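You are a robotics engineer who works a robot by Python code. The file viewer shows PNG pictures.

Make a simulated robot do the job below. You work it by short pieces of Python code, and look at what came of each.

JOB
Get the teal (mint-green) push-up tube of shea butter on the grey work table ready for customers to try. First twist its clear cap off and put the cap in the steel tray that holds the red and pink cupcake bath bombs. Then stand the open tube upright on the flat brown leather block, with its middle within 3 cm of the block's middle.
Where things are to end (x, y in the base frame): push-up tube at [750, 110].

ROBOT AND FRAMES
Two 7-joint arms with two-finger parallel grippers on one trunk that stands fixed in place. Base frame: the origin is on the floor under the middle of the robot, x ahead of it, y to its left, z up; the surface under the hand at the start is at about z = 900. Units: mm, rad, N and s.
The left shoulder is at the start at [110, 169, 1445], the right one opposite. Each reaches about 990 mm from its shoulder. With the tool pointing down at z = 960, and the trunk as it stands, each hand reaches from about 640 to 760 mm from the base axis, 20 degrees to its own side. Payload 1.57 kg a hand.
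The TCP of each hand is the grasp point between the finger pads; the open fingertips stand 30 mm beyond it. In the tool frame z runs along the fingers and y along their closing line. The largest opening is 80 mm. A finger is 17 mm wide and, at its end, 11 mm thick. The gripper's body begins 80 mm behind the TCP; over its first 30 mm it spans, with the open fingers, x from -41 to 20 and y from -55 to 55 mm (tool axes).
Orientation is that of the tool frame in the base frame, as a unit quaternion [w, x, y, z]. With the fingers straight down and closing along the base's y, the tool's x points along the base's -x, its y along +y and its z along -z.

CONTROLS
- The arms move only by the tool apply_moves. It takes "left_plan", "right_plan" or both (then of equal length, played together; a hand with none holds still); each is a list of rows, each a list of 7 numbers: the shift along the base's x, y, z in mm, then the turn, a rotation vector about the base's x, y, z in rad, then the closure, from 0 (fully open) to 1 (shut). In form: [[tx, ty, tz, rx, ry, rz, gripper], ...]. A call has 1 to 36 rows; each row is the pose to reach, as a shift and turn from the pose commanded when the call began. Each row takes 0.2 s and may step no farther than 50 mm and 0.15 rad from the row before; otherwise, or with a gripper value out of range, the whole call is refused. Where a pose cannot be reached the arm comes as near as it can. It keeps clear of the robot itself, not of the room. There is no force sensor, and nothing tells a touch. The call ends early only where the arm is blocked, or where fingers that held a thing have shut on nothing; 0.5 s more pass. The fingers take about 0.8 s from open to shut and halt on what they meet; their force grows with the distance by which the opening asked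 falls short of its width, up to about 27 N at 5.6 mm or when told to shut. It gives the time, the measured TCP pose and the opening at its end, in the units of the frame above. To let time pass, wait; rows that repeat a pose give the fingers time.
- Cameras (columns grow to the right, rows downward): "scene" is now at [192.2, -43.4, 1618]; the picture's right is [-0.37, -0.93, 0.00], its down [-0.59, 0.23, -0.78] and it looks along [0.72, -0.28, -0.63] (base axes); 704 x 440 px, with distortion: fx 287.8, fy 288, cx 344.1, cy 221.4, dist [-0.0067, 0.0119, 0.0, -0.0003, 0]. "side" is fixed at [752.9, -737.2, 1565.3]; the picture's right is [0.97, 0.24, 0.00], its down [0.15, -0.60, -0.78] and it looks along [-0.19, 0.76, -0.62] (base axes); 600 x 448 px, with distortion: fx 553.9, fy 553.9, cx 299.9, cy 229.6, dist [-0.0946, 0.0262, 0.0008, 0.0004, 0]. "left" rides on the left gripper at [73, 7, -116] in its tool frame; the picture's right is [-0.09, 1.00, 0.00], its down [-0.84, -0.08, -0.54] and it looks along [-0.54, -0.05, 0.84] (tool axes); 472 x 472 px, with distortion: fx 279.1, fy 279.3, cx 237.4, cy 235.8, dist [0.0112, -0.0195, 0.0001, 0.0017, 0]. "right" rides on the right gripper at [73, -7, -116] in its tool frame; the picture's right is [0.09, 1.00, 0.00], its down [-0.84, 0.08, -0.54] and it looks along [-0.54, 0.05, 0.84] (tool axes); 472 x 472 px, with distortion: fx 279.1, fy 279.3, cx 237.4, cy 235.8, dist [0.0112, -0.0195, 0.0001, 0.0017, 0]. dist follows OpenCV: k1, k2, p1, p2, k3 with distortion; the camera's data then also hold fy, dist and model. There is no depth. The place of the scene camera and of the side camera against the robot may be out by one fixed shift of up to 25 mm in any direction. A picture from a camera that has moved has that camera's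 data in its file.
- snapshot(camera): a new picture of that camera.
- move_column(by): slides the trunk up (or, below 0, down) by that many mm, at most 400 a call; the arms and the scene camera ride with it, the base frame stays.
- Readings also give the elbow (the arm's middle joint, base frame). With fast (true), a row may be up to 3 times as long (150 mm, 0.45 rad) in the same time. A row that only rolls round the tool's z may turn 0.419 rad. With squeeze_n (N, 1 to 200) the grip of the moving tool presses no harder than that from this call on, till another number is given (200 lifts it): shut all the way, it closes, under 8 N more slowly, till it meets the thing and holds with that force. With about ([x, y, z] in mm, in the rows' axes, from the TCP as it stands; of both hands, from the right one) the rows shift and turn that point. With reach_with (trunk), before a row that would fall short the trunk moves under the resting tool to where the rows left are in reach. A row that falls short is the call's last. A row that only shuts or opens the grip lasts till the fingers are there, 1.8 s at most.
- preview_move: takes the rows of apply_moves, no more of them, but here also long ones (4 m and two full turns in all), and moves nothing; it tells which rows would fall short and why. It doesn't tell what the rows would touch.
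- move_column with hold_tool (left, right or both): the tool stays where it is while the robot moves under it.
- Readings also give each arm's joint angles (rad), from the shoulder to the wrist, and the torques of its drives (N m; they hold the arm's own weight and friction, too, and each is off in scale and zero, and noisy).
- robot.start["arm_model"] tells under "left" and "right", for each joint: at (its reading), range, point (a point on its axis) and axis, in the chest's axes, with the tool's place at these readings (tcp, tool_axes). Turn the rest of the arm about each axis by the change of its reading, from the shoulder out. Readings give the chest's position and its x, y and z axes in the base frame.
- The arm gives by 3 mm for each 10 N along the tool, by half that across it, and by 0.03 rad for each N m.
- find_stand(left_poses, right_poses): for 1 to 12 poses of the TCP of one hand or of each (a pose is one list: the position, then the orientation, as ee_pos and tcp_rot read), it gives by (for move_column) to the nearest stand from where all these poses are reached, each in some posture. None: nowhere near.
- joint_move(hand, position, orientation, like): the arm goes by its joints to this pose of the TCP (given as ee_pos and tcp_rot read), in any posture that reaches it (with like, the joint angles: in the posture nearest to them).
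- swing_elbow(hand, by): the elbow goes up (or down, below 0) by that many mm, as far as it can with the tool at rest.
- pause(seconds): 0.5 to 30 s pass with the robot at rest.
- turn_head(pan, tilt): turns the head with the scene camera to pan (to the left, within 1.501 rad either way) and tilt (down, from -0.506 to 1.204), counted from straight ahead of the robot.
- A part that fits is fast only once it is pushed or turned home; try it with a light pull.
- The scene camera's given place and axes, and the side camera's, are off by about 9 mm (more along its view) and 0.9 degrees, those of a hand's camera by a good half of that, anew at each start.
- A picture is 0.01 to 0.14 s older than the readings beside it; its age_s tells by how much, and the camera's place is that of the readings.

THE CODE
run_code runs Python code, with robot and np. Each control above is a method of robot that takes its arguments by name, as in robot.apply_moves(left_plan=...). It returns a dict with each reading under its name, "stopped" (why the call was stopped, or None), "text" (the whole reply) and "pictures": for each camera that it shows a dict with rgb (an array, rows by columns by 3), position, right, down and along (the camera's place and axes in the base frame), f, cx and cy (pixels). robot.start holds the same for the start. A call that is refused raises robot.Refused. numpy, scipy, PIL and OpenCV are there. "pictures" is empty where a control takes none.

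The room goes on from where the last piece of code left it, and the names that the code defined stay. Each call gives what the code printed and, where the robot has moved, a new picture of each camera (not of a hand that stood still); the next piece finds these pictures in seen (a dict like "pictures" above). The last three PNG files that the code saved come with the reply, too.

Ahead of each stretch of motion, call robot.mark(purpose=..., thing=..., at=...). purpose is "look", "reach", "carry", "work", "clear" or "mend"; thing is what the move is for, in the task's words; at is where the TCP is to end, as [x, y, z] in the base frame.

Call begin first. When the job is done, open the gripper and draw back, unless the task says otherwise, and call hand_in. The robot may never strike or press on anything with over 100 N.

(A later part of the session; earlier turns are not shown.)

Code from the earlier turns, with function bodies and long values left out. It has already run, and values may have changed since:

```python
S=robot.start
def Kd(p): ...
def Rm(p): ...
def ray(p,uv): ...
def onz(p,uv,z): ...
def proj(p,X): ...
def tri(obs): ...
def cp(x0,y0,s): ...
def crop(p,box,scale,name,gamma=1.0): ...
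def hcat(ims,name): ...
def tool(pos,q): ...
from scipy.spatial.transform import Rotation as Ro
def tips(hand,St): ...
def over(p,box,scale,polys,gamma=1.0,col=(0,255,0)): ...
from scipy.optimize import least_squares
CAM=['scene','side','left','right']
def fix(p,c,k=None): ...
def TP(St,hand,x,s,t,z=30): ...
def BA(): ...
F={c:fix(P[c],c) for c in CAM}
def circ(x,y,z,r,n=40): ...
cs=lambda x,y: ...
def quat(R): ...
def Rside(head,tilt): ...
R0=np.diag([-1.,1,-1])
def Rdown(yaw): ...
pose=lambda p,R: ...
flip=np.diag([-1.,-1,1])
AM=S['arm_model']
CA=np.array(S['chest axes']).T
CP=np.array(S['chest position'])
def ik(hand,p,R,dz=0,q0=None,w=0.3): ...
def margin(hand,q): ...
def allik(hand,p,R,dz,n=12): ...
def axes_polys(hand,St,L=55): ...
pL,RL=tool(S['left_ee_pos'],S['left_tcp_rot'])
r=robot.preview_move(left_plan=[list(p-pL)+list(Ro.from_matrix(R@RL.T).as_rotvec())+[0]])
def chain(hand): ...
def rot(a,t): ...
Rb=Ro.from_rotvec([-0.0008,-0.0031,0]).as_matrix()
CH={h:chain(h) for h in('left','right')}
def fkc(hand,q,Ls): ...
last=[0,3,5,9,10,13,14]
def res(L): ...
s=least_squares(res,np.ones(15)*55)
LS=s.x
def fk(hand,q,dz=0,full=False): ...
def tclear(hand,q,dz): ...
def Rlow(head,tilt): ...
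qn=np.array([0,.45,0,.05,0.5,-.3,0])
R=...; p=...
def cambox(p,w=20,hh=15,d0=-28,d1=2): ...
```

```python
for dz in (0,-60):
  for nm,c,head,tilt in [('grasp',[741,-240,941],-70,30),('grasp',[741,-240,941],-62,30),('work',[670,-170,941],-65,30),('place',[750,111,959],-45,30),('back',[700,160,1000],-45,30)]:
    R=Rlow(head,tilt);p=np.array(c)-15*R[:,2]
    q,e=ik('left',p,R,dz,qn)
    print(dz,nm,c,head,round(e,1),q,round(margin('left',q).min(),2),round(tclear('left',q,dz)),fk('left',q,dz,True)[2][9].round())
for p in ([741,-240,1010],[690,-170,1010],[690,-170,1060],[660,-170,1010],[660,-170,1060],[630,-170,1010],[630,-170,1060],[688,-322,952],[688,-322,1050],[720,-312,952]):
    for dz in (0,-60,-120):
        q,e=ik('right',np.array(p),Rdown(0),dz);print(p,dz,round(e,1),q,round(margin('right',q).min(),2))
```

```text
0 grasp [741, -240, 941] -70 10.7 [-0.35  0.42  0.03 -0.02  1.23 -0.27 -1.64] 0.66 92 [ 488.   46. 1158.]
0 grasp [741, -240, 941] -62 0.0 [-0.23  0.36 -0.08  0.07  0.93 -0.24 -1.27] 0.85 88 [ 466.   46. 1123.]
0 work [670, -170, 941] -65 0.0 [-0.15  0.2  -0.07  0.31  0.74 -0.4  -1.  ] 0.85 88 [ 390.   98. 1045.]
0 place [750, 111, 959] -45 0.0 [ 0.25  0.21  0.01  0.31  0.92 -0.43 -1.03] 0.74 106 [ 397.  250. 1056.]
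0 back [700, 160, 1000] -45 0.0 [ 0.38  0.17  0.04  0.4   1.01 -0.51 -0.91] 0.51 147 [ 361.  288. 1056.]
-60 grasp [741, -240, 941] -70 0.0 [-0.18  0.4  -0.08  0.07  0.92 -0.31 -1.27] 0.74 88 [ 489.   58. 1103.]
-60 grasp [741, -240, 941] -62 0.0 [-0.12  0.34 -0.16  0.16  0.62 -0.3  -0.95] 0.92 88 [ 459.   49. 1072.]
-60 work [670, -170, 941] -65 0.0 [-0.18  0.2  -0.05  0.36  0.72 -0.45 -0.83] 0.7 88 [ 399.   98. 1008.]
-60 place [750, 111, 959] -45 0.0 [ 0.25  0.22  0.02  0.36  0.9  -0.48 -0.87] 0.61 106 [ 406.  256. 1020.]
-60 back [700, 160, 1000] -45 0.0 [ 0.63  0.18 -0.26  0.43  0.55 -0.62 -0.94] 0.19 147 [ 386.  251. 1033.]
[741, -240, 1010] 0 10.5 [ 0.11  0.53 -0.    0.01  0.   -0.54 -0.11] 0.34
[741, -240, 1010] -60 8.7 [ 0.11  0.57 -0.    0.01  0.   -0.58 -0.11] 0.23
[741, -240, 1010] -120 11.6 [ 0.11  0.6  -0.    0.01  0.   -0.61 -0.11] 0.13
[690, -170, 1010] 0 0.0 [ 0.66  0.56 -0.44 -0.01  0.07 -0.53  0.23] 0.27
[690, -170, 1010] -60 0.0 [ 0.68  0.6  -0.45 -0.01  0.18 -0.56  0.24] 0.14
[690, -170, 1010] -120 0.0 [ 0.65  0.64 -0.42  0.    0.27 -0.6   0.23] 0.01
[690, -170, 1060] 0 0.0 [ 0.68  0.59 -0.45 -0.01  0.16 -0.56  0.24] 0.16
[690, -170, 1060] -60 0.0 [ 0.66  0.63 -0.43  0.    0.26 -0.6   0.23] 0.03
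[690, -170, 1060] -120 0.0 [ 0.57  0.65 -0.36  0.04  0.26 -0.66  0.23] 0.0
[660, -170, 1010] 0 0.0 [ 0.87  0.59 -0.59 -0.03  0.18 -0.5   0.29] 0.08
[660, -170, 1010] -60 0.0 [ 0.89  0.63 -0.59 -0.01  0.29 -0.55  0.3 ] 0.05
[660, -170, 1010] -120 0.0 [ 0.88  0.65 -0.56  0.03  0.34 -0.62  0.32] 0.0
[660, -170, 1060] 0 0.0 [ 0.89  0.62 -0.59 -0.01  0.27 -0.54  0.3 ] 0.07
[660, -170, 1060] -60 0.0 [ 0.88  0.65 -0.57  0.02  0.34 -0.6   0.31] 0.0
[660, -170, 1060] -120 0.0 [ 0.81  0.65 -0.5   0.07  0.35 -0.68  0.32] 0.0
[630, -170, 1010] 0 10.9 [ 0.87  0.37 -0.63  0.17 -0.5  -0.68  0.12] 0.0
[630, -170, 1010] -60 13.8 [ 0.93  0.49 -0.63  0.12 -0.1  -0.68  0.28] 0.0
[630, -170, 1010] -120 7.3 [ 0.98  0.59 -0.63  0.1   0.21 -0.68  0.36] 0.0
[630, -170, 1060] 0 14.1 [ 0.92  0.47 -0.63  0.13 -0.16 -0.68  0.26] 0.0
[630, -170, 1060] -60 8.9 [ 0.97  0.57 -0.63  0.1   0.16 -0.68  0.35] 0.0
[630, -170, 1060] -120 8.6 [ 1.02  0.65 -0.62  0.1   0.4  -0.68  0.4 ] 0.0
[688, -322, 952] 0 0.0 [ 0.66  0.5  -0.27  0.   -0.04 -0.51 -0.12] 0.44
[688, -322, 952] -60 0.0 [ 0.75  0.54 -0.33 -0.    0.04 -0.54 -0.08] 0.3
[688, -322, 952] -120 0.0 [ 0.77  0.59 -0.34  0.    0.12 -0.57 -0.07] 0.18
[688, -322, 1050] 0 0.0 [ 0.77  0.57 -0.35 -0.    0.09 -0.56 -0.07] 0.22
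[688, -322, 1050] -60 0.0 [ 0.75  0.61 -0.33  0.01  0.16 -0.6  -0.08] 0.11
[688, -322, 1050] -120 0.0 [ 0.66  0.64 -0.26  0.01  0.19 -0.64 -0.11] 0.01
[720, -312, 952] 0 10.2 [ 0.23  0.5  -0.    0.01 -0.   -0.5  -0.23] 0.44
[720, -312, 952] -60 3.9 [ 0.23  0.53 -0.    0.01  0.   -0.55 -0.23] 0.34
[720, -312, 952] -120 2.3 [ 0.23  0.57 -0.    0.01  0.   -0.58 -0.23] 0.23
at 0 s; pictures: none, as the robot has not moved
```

```python
from scipy.interpolate import CubicSpline
cmd={h:list(tool(S[h+'_ee_pos'],S[h+'_tcp_rot']))+[0.0] for h in('left','right')}
def ease(n,a=0.25):
    t=np.linspace(0,1,2001);v=np.minimum(1,np.minimum(t,1-t)/a);v=0.5-0.5*np.cos(np.pi*v)*1.0;v=v+0.08;s=np.r_[0,np.cumsum((v[1:]+v[:-1])/2)];s/=s[-1]
    return np.interp(np.arange(1,n+1)/n,t,s)
def bez(Pn,u):
    Pn=[np.array(p,float) for p in Pn]
    while len(Pn)>1: Pn=[(1-u)*a+u*b for a,b in zip(Pn,Pn[1:])]
    return Pn[0]
def path(start,ctrl,R1,g1,n,rfrac=1.0,rv=None):
    p0,Ra,g0=start;Pn=[p0]+list(ctrl)
    us=np.linspace(0,1,200);B=np.array([bez(Pn,u) for u in us]);L=np.r_[0,np.cumsum(np.linalg.norm(np.diff(B,axis=0),axis=1))]+us*1e-6
    rv=Ro.from_matrix(R1@Ra.T).as_rotvec() if rv is None else np.array(rv)
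    return [[bez(Pn,np.interp(s*L[-1],L,us)),Ro.from_rotvec(rv*min(1,s/rfrac)).as_matrix()@Ra,g0+(g1-g0)*s] for s in ease(n)]
def rows(hand,poses):
    p0,Ra,_=cmd[hand];out=[];prev=np.zeros(3)
    for p,R,g in poses:
        rv=Ro.from_matrix(R@Ra.T).as_rotvec();a=np.linalg.norm(rv)
        if a>1e-6:
            alt=rv*(1-2*np.pi/a)
            if np.linalg.norm(alt-prev)<np.linalg.norm(rv-prev): rv=alt
        prev=rv;out.append([float(v) for v in np.r_[p-p0,rv,np.clip(g,0,1)]])
    return out
def prev(**k):
    r=robot.preview_move(**{h+'_plan':rows(h,v) for h,v in k.items()});print(r['text']);return r
log=[]
def go(kw={},**k):
    global St
    r=robot.apply_moves(**{h+'_plan':rows(h,v) for h,v in k.items()},**kw);St=r;log.append(r)
    print(r['text'])
    for h,v in k.items():
        cmd[h]=list(v[-1]);p,R=tool(r[h+'_ee_pos'],r[h+'_tcp_rot'])
        print(h,'err',p-cmd[h][0],np.degrees(Ro.from_matrix(R@cmd[h][1].T).as_rotvec()))
    return r
RG=Rlow(-60,30);cG=np.array([741,-240,941.]);pG=cG-14*RG[:,2];pPre=pG-70*RG[:,2]
A=path(cmd['left'],[[700,40,1150],pPre-70*RG[:,2],pPre],RG,0.17,16,0.95)
B=path(A[-1],[pG],RG,0.17,5)
prev(left=A+B);
q=np.array(S['left_joint angles'])
for p,R,g in A+B:
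    q,e=ik('left',p,R,0,q);print(p.round(),round(e,1),q)
```

```text
every row is in reach
[ 692.  168. 1197.] 0.0 [ 0.53  0.65 -0.33  0.05  0.25 -0.68  0.21]
[ 693.  156. 1193.] 0.0 [ 0.58  0.63 -0.37  0.07  0.26 -0.68  0.23]
[ 693.  134. 1183.] 0.0 [ 0.65  0.6  -0.44  0.11  0.23 -0.68  0.24]
[ 694.  106. 1169.] 0.0 [ 0.74  0.57 -0.52  0.14  0.18 -0.66  0.22]
[ 693.   76. 1153.] 0.0 [ 0.81  0.52 -0.61  0.15  0.07 -0.63  0.17]
[ 693.   47. 1137.] 0.0 [ 0.69  0.4  -0.63  0.24 -0.3  -0.67 -0.04]
[ 692.   18. 1119.] 0.0 [ 0.56  0.33 -0.63  0.3  -0.48 -0.66 -0.25]
[ 691.  -10. 1101.] 0.0 [ 0.47  0.28 -0.63  0.33 -0.55 -0.63 -0.4 ]
[ 690.  -38. 1082.] 0.0 [ 0.43  0.24 -0.63  0.34 -0.54 -0.6  -0.53]
[ 689.  -65. 1063.] 0.0 [ 0.41  0.21 -0.63  0.34 -0.49 -0.55 -0.65]
[ 690.  -93. 1044.] 0.0 [ 0.44  0.19 -0.63  0.31 -0.41 -0.5  -0.77]
[ 691. -120. 1024.] 0.0 [ 0.5   0.17 -0.62  0.27 -0.29 -0.45 -0.88]
[ 694. -146. 1005.] 0.0 [ 0.56  0.18 -0.59  0.21 -0.12 -0.38 -0.99]
[ 699. -164.  992.] 0.0 [ 0.57  0.22 -0.56  0.16  0.06 -0.32 -1.06]
[ 703. -174.  985.] 0.0 [ 0.55  0.25 -0.53  0.13  0.14 -0.29 -1.04]
[ 705. -177.  983.] 0.0 [ 0.53  0.26 -0.52  0.12  0.17 -0.28 -1.04]
[ 708. -183.  979.] 0.0 [ 0.5   0.28 -0.5   0.1   0.23 -0.26 -1.04]
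[ 716. -196.  970.] 0.0 [ 0.37  0.31 -0.43  0.08  0.38 -0.24 -1.06]
[ 724. -210.  961.] 0.0 [ 0.22  0.34 -0.35  0.07  0.55 -0.22 -1.1 ]
[ 732. -224.  952.] 0.0 [ 0.02  0.36 -0.24  0.05  0.74 -0.21 -1.19]
[ 735. -230.  948.] 0.0 [-0.08  0.37 -0.18  0.04  0.85 -0.2  -1.25]
at 0 s; pictures: scene, side
```

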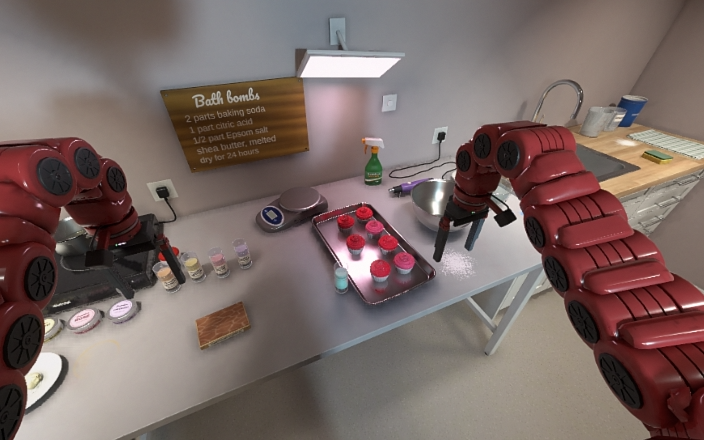

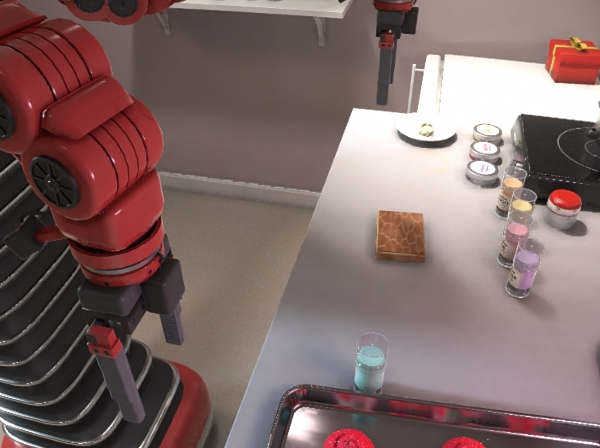

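```python
A=path(cmd['left'],[[790,30,1150],pPre-50*RG[:,2]],RG,0.17,16,0.95)
A=path(cmd['left'],[[790,30,1150],pPre-50*RG[:,2],pPre],RG,0.17,16,0.95)
r=prev(left=A+B)
if 'every row' in r['text']:
    robot.mark(purpose='reach',thing='teal push-up tube',at=[float(v) for v in pG])
    r1=go(left=A)
```

```text
every row is in reach
t: 4.7
left_ee_pos: [700.9, -176.2, 983.8]
left_tcp_rot: [0.433, 0.431, 0.751, -0.251]
left_opening: 67.0
left_joint angles: [0.483, 0.239, -0.508, 0.152, 0.148, -0.307, -1.035]
left_joint torques: [0.9, 9.73, -5.95, 1.17, 1.17, 0.33, 0.02]
left_elbow: [412.0, 83.8, 1118.5]
right_ee_pos: [552.9, -449.2, 1171.9]
right_tcp_rot: [-0.002, 0.0, 1.0, 0.001]
right_opening: 80.2
right_joint angles: [1.541, 0.635, -0.602, 0.101, 0.361, -0.691, -0.175]
right_joint torques: [-0.12, 8.01, 3.58, 3.77, 0.01, -0.06, -0.05]
right_elbow: [360.3, -413.3, 1391.0]
left joints allow a turn about the tool's z of: [1.92, -4.014]
trunk travel left (down, up): [-759.0, 131.0]
chest position: [4.2, -1.6, 1358.8]
chest axes: [[1.0, 0.0, -0.0028], [0.0, 1.0, 0.0013], [0.0028, -0.0013, 1.0]]
head pan, tilt: [-0.375, 0.677]
left err [-3.73  0.8   0.8 ] [-0.16  0.16  0.17]
at 5 s; pictures: scene, left, side
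```

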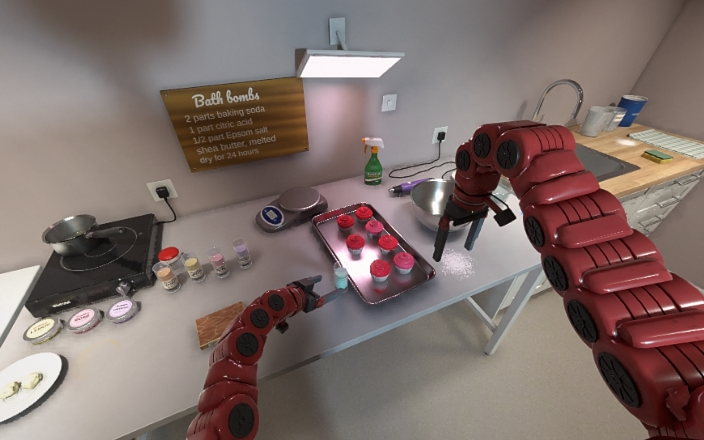

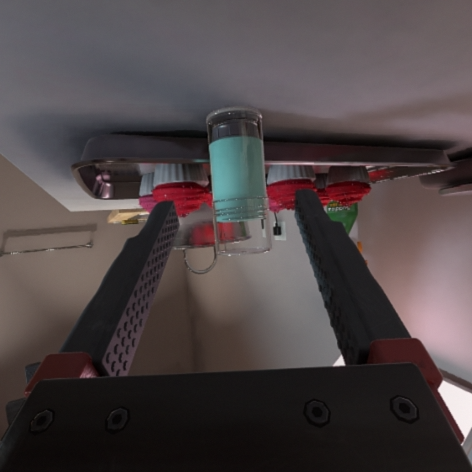

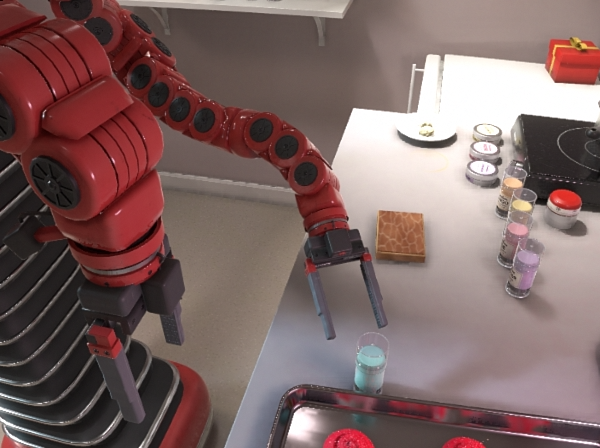

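```python
P1=dict(seen);F1={c:fix(P1[c],c) for c in P1}
def cs(x,y,z0=900): return [circ(x,y,z0+99,21),circ(x,y,z0+58,21),circ(x,y,z0,20.5)]
T=tips('left',St)
rim=[[[660,-268,923],[1050,-241,923]]]
hcat([over(F1['left'],(150,90,330,270),5,cs(741,-240)+T+rim,.7).rotate(180),crop(F1['left'],(150,90,330,270),5,None,.7).rotate(180)],'a.png')
hcat([over(F1['side'],(300,290,420,410),7,cs(741,-240)+T,.7),over(F1['scene'],(295,250,365,320),12,cs(741,-240)+T,.7)],'b.png')
print(P1['left']['position'],P1['left']['age_s'])
r=robot.snapshot(camera='left');print(r['text'],r['pictures']['left']['position'])
```

```text
[638.4 -56.4 978.2] 0.028
taken [638.4 -56.4 978.2]
at 5 s; pictures: a.png, b.png
```

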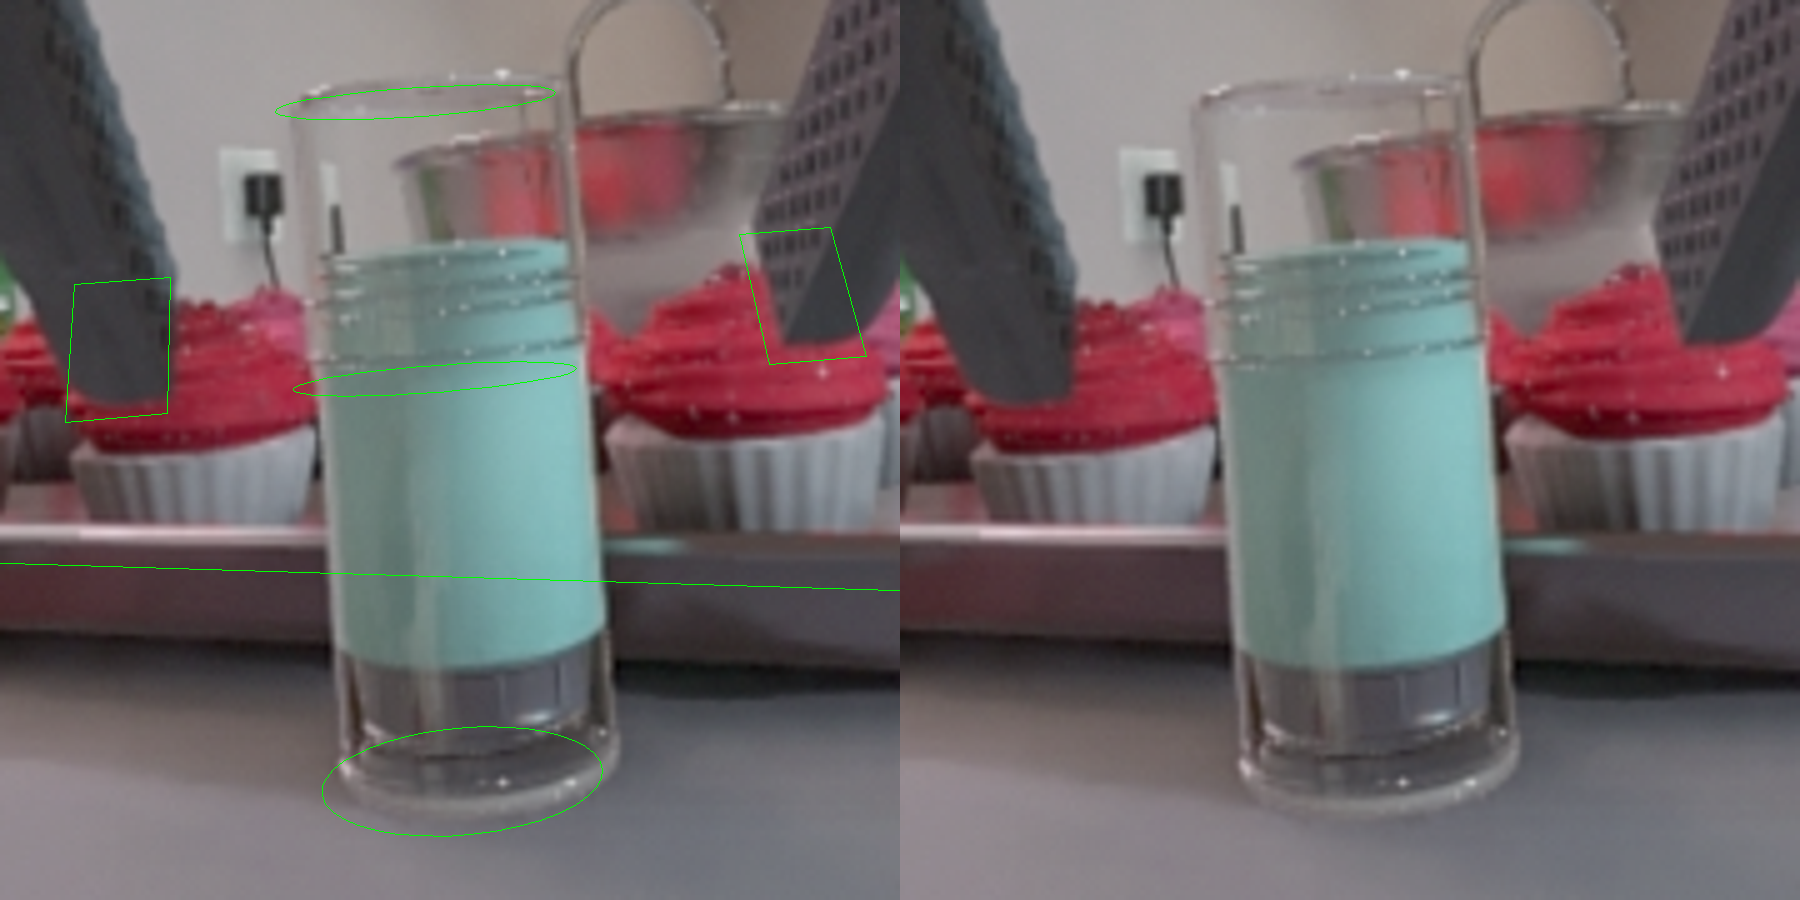

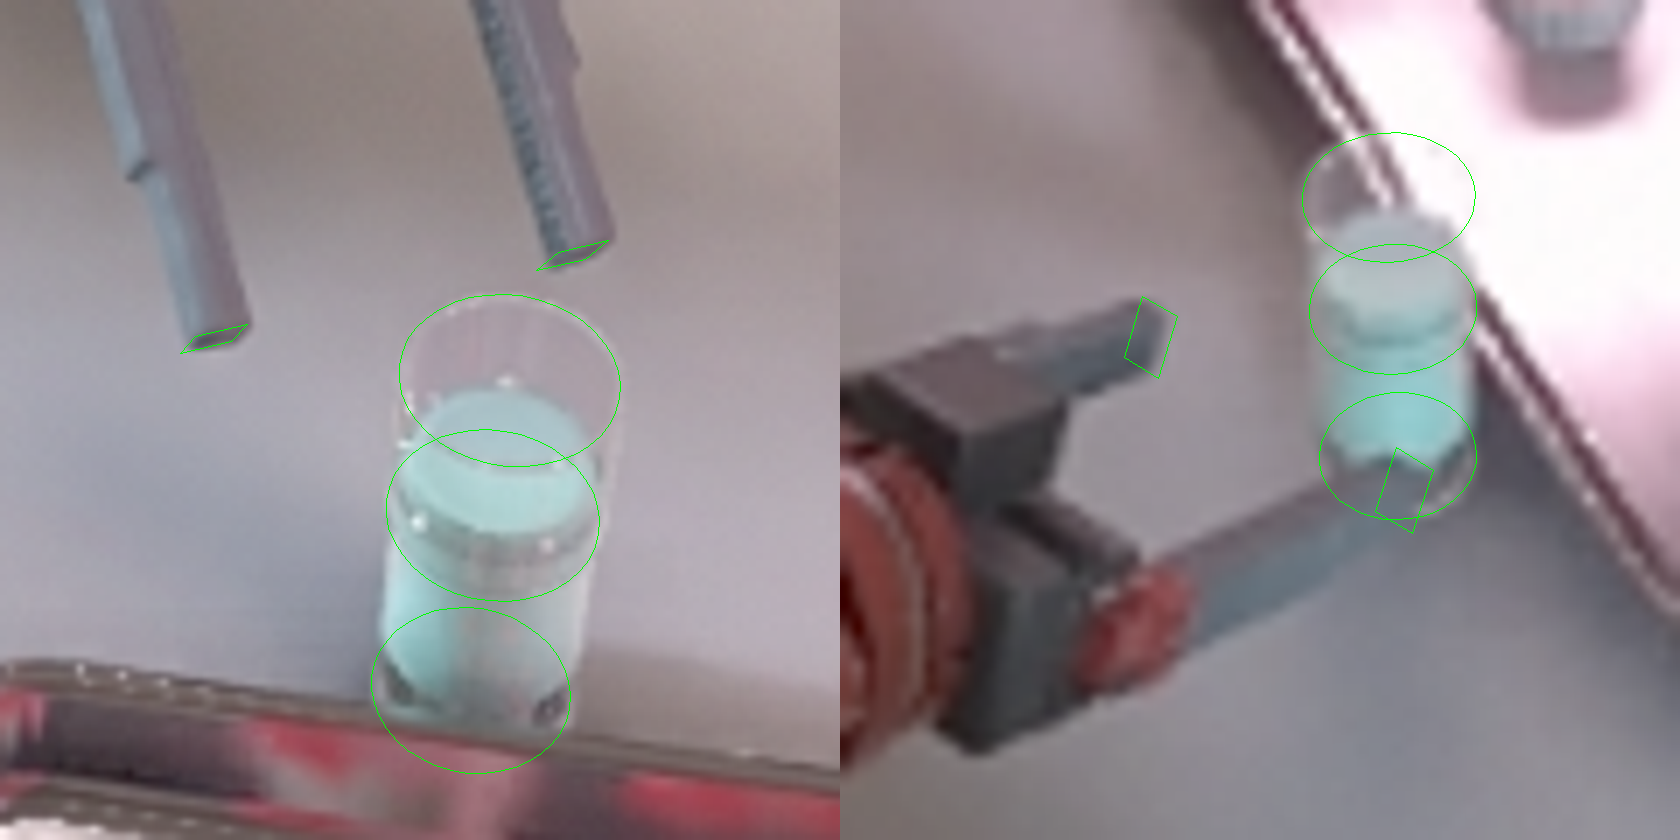

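```python
cG=np.array([741.3,-240.7,944.3]);pG=cG-14*RG[:,2]
B=path(cmd['left'],[pG],RG,0.28,6)
r2=go(left=B)
P2={c:robot.snapshot(camera=c)['pictures'][c] for c in('left','side','scene')};F2={c:fix(P2[c],c) for c in P2}
T=tips('left',St)
def cs(x,y,z0=900): return [circ(x,y,z0+99,21),circ(x,y,z0+61,21),circ(x,y,z0,20.5)]
over(F2['left'],(130,80,350,340),4,cs(741,-240)+T,.7).rotate(180).save('a.png')
hcat([over(F2['side'],(300,290,420,410),7,cs(741,-240)+T,.7),over(F2['scene'],(295,250,365,320),12,cs(741,-240)+T,.7)],'b.png')
```

```text
t: 6.7
left_ee_pos: [732.3, -232.2, 952.7]
left_tcp_rot: [0.434, 0.434, 0.749, -0.25]
left_opening: 56.8
left_joint angles: [-0.037, 0.365, -0.209, 0.052, 0.792, -0.206, -1.213]
left_joint torques: [1.32, 15.28, -0.98, 3.14, 0.89, 0.16, 0.03]
left_elbow: [462.2, 52.7, 1131.8]
right_ee_pos: [552.8, -449.4, 1171.8]
right_tcp_rot: [-0.002, 0.0, 1.0, 0.001]
right_opening: 80.2
right_joint angles: [1.543, 0.635, -0.604, 0.103, 0.361, -0.691, -0.173]
right_joint torques: [0.13, 7.86, 3.4, 3.76, 0.01, -0.03, -0.06]
right_elbow: [360.3, -413.3, 1391.0]
left joints allow a turn about the tool's z of: [1.745, -5.061]
trunk travel left (down, up): [-759.0, 131.0]
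chest position: [4.5, -2.0, 1358.8]
chest axes: [[1.0, -0.0002, -0.003], [0.0002, 1.0, 0.0015], [0.003, -0.0015, 1.0]]
head pan, tilt: [-0.375, 0.677]
left err [-2.94 -2.    1.4 ] [-0.03 -0.16 -0.11]
at 7 s; pictures: scene, left, side, a.png, b.png
```

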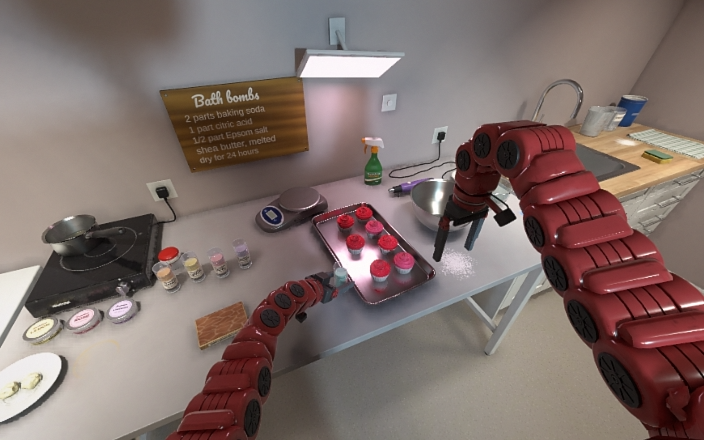

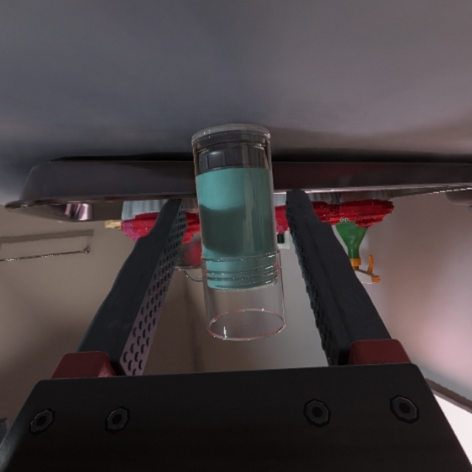

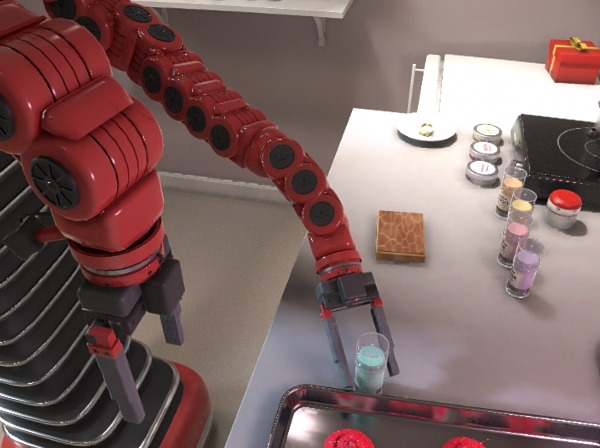

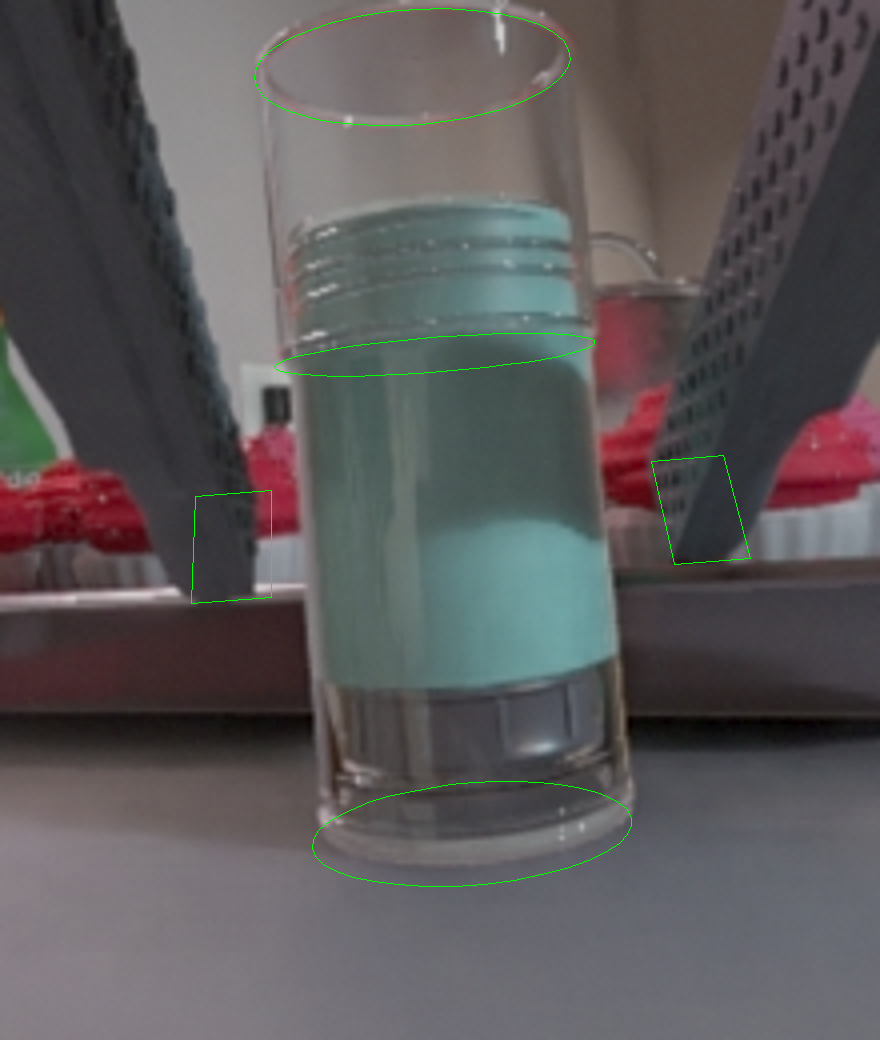

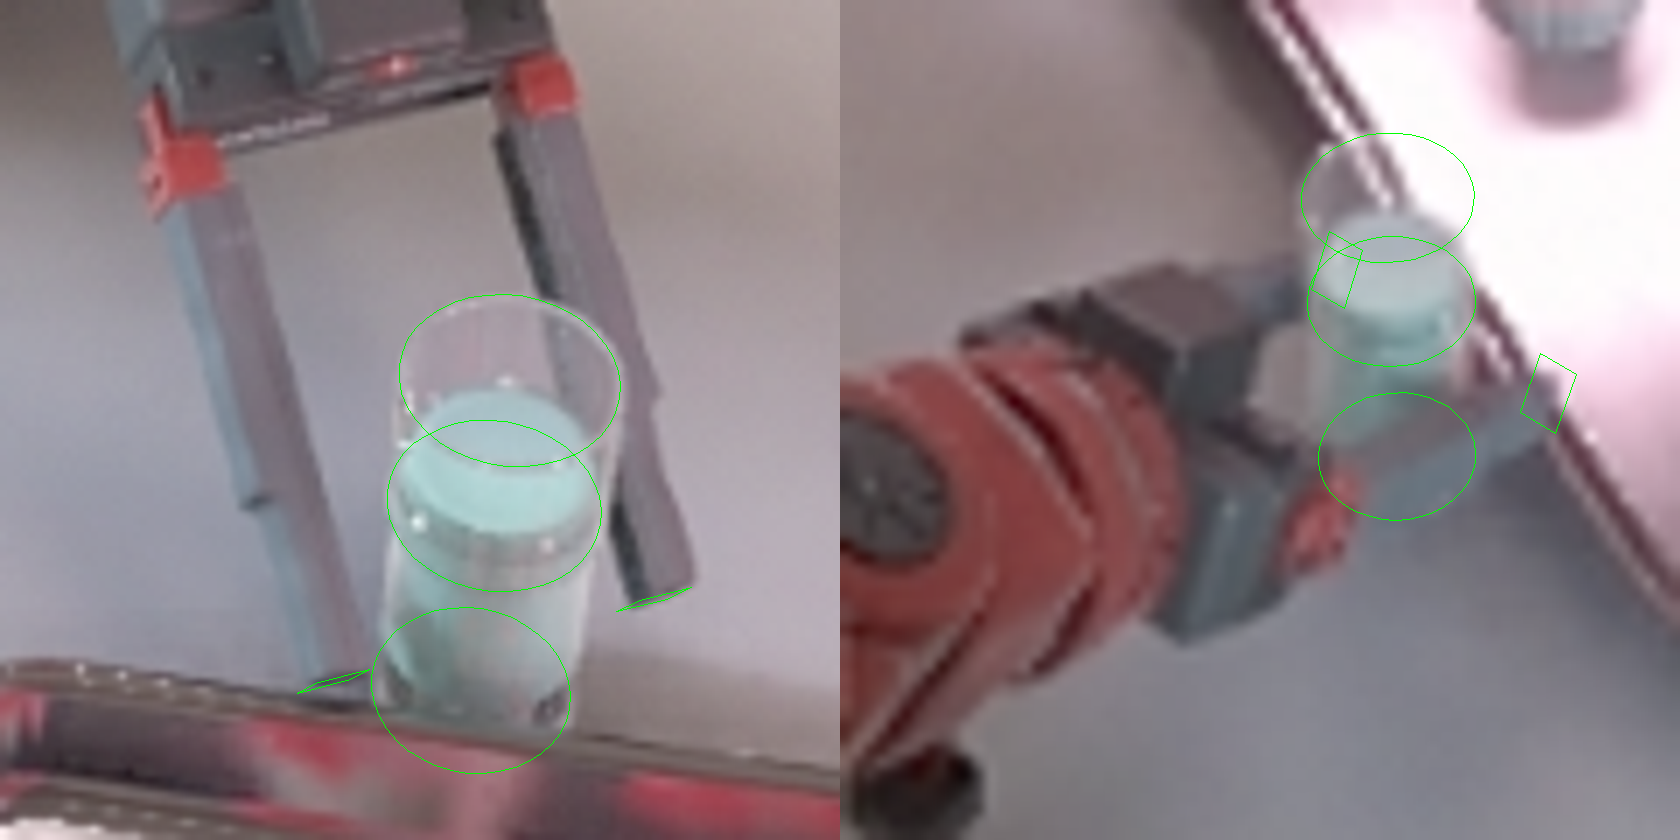

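```python
p,R,g=cmd['left']
r3=go(left=[[p,R,1.0]])
P3={c:robot.snapshot(camera=c)['pictures'][c] for c in('left','side','scene')};F3={c:fix(P3[c],c) for c in P3}
T=tips('left',St)
over(F3['left'],(130,80,350,360),4,cs(741,-240,901)+T,.7).rotate(180).save('a.png')
```

```text
t: 8.7
left_ee_pos: [733.6, -229.9, 951.1]
left_tcp_rot: [0.433, 0.433, 0.75, -0.25]
left_opening: 38.7
left_joint angles: [-0.037, 0.365, -0.208, 0.052, 0.791, -0.208, -1.21]
left_joint torques: [1.66, 14.57, -0.34, 1.66, 0.83, 0.35, 0.04]
left_elbow: [462.4, 56.5, 1130.5]
right_ee_pos: [552.8, -449.2, 1171.9]
right_tcp_rot: [-0.002, 0.0, 1.0, 0.001]
right_opening: 80.2
right_joint angles: [1.543, 0.635, -0.604, 0.103, 0.361, -0.691, -0.173]
right_joint torques: [-0.25, 7.68, 3.81, 4.32, -0.03, -0.02, 0.0]
right_elbow: [360.3, -413.3, 1391.0]
left joints allow a turn about the tool's z of: [1.745, -5.061]
trunk travel left (down, up): [-759.0, 131.0]
chest position: [4.3, -1.9, 1358.8]
chest axes: [[1.0, 0.0, -0.0029], [0.0001, 1.0, 0.0015], [0.0029, -0.0015, 1.0]]
head pan, tilt: [-0.375, 0.677]
left err [-1.64  0.3  -0.2 ] [0. 0. 0.]
at 9 s; pictures: scene, left, side, a.png
```

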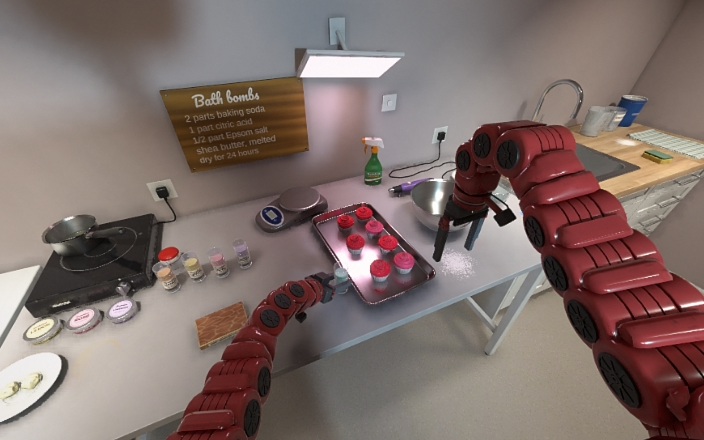

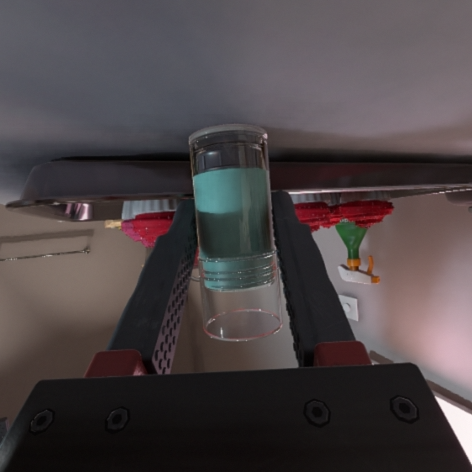

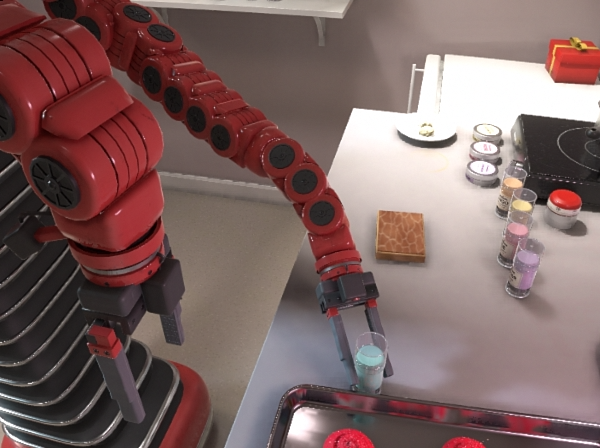

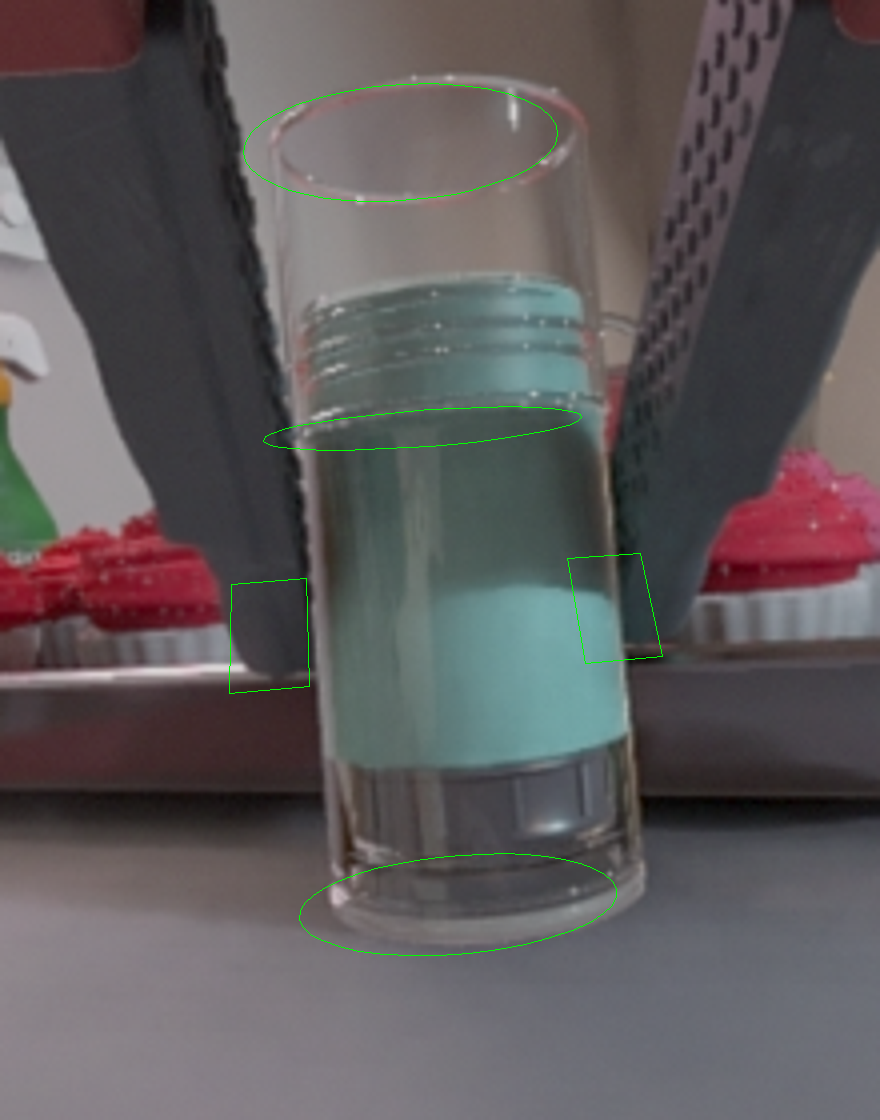

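```python
pW=pG+np.array([-39,70,25.])
C=path(cmd['left'],[pG+[-5,9,20],pW],RG,1.0,7)
D=path(cmd['right'],[[665,-370,1140],[702,-190,1115],[701,-170,1075]],Rdown(-148),0.22,24,1.0)
ra=prev(left=C)
rb=prev(left=C+[C[-1]]*17,right=D)
print(np.abs(np.diff(np.array(rows('right',D))[:,5])).max())
if 'every row' in ra['text'] and 'every row' in rb['text']:
    robot.mark(purpose='carry',thing='teal push-up tube',at=[float(v) for v in pW])
    r4=go(left=C)
    if r4['stopped'] is None and r4['left_opening']>35:
        robot.mark(purpose='reach',thing='clear cap',at=[701,-170,1034])
        r5=go(right=D)
```

```text
every row is in reach
every row is in reach
0.14015521450721335
t: 11.4
left_ee_pos: [693.9, -160.8, 976.6]
left_tcp_rot: [0.432, 0.433, 0.751, -0.25]
left_opening: 38.7
left_joint angles: [0.4, 0.199, -0.468, 0.222, 0.147, -0.361, -1.086]
left_joint torques: [1.16, 10.87, -6.26, 3.28, 1.67, 0.47, -0.03]
left_elbow: [393.9, 77.2, 1094.7]
right_ee_pos: [553.2, -449.4, 1171.8]
right_tcp_rot: [-0.002, 0.0, 1.0, 0.001]
right_opening: 80.2
right_joint angles: [1.539, 0.635, -0.602, 0.101, 0.36, -0.691, -0.175]
right_joint torques: [-0.12, 7.81, 3.61, 3.98, 0.01, -0.06, -0.07]
right_elbow: [360.1, -415.6, 1391.4]
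left joints allow a turn about the tool's z of: [2.094, -4.014]
trunk travel left (down, up): [-759.0, 131.0]
chest position: [4.3, -1.7, 1359.2]
chest axes: [[1.0, 0.0, -0.0029], [0.0, 1.0, 0.0013], [0.0029, -0.0013, 1.0]]
head pan, tilt: [-0.375, 0.677]
left err [-2.34 -0.6   0.3 ] [0.08 0.14 0.02]
t: 17.6
left_ee_pos: [693.8, -160.3, 976.7]
left_tcp_rot: [0.433, 0.433, 0.75, -0.25]
left_opening: 38.7
left_joint angles: [0.412, 0.197, -0.475, 0.218, 0.14, -0.36, -1.091]
left_joint torques: [0.89, 11.24, -6.55, 3.85, 1.55, 0.65, -0.02]
left_elbow: [396.0, 79.1, 1099.8]
right_ee_pos: [699.7, -170.0, 1075.1]
right_tcp_rot: [0.0, 0.962, 0.274, -0.002]
right_opening: 62.0
right_joint angles: [0.588, 0.592, -0.396, 0.003, 0.145, -0.576, 2.8]
right_joint torques: [-0.25, 12.71, 1.05, 4.25, -0.06, -0.1, -0.06]
right_elbow: [506.8, -208.9, 1346.3]
right joints allow a turn about the tool's z of: [0.175, -5.76]
trunk travel left (down, up): [-759.0, 131.0]
chest position: [3.6, -1.3, 1361.2]
chest axes: [[1.0, 0.0001, -0.0033], [-0.0001, 1.0, 0.0006], [0.0033, -0.0006, 1.0]]
head pan, tilt: [-0.375, 0.677]
right err [-1.3  0.   0.1] [-0.06  0.22 -0.2 ]
at 18 s; pictures: scene, right, left, side
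```

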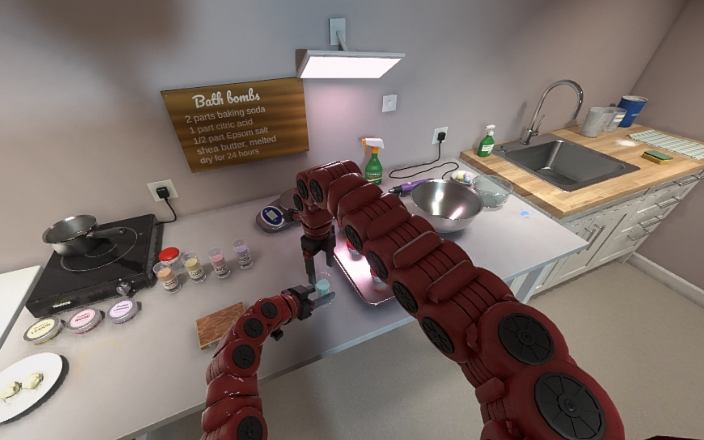

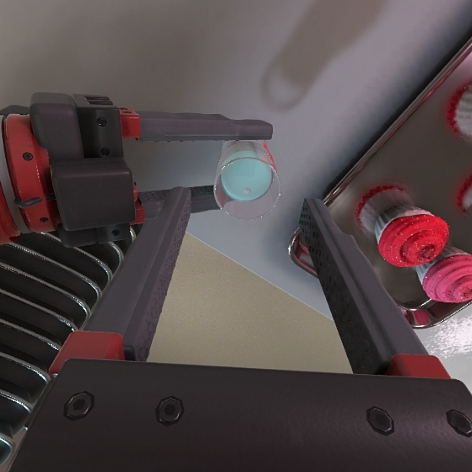

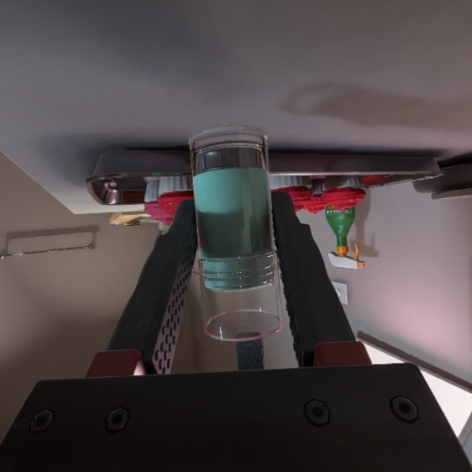

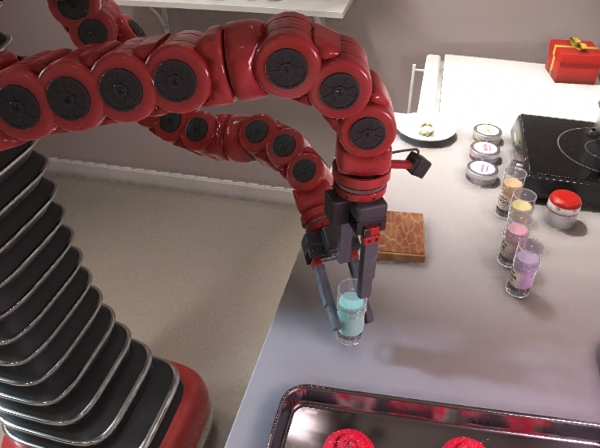

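```python
def snaps():
    Pn={c:robot.snapshot(camera=c)['pictures'][c] for c in CAM};return Pn,{c:fix(Pn[c],c) for c in Pn}
P5,F5=snaps()
T=tips('left',St)+tips('right',St)
O=cs(700,-170,926)+T+[circ(700,-170,1025,1)]
over(F5['right'],(160,100,340,260),7,O,.7).save('a.png')
hcat([over(F5['side'],(310,255,400,355),9,O,.7),over(F5['scene'],(295,255,345,310),16,O,.7)],'b.png')
over(F5['left'],(180,230,310,380),7,O,.6).rotate(180).save('c.png')
```

```text
at 18 s; pictures: a.png, b.png, c.png
```

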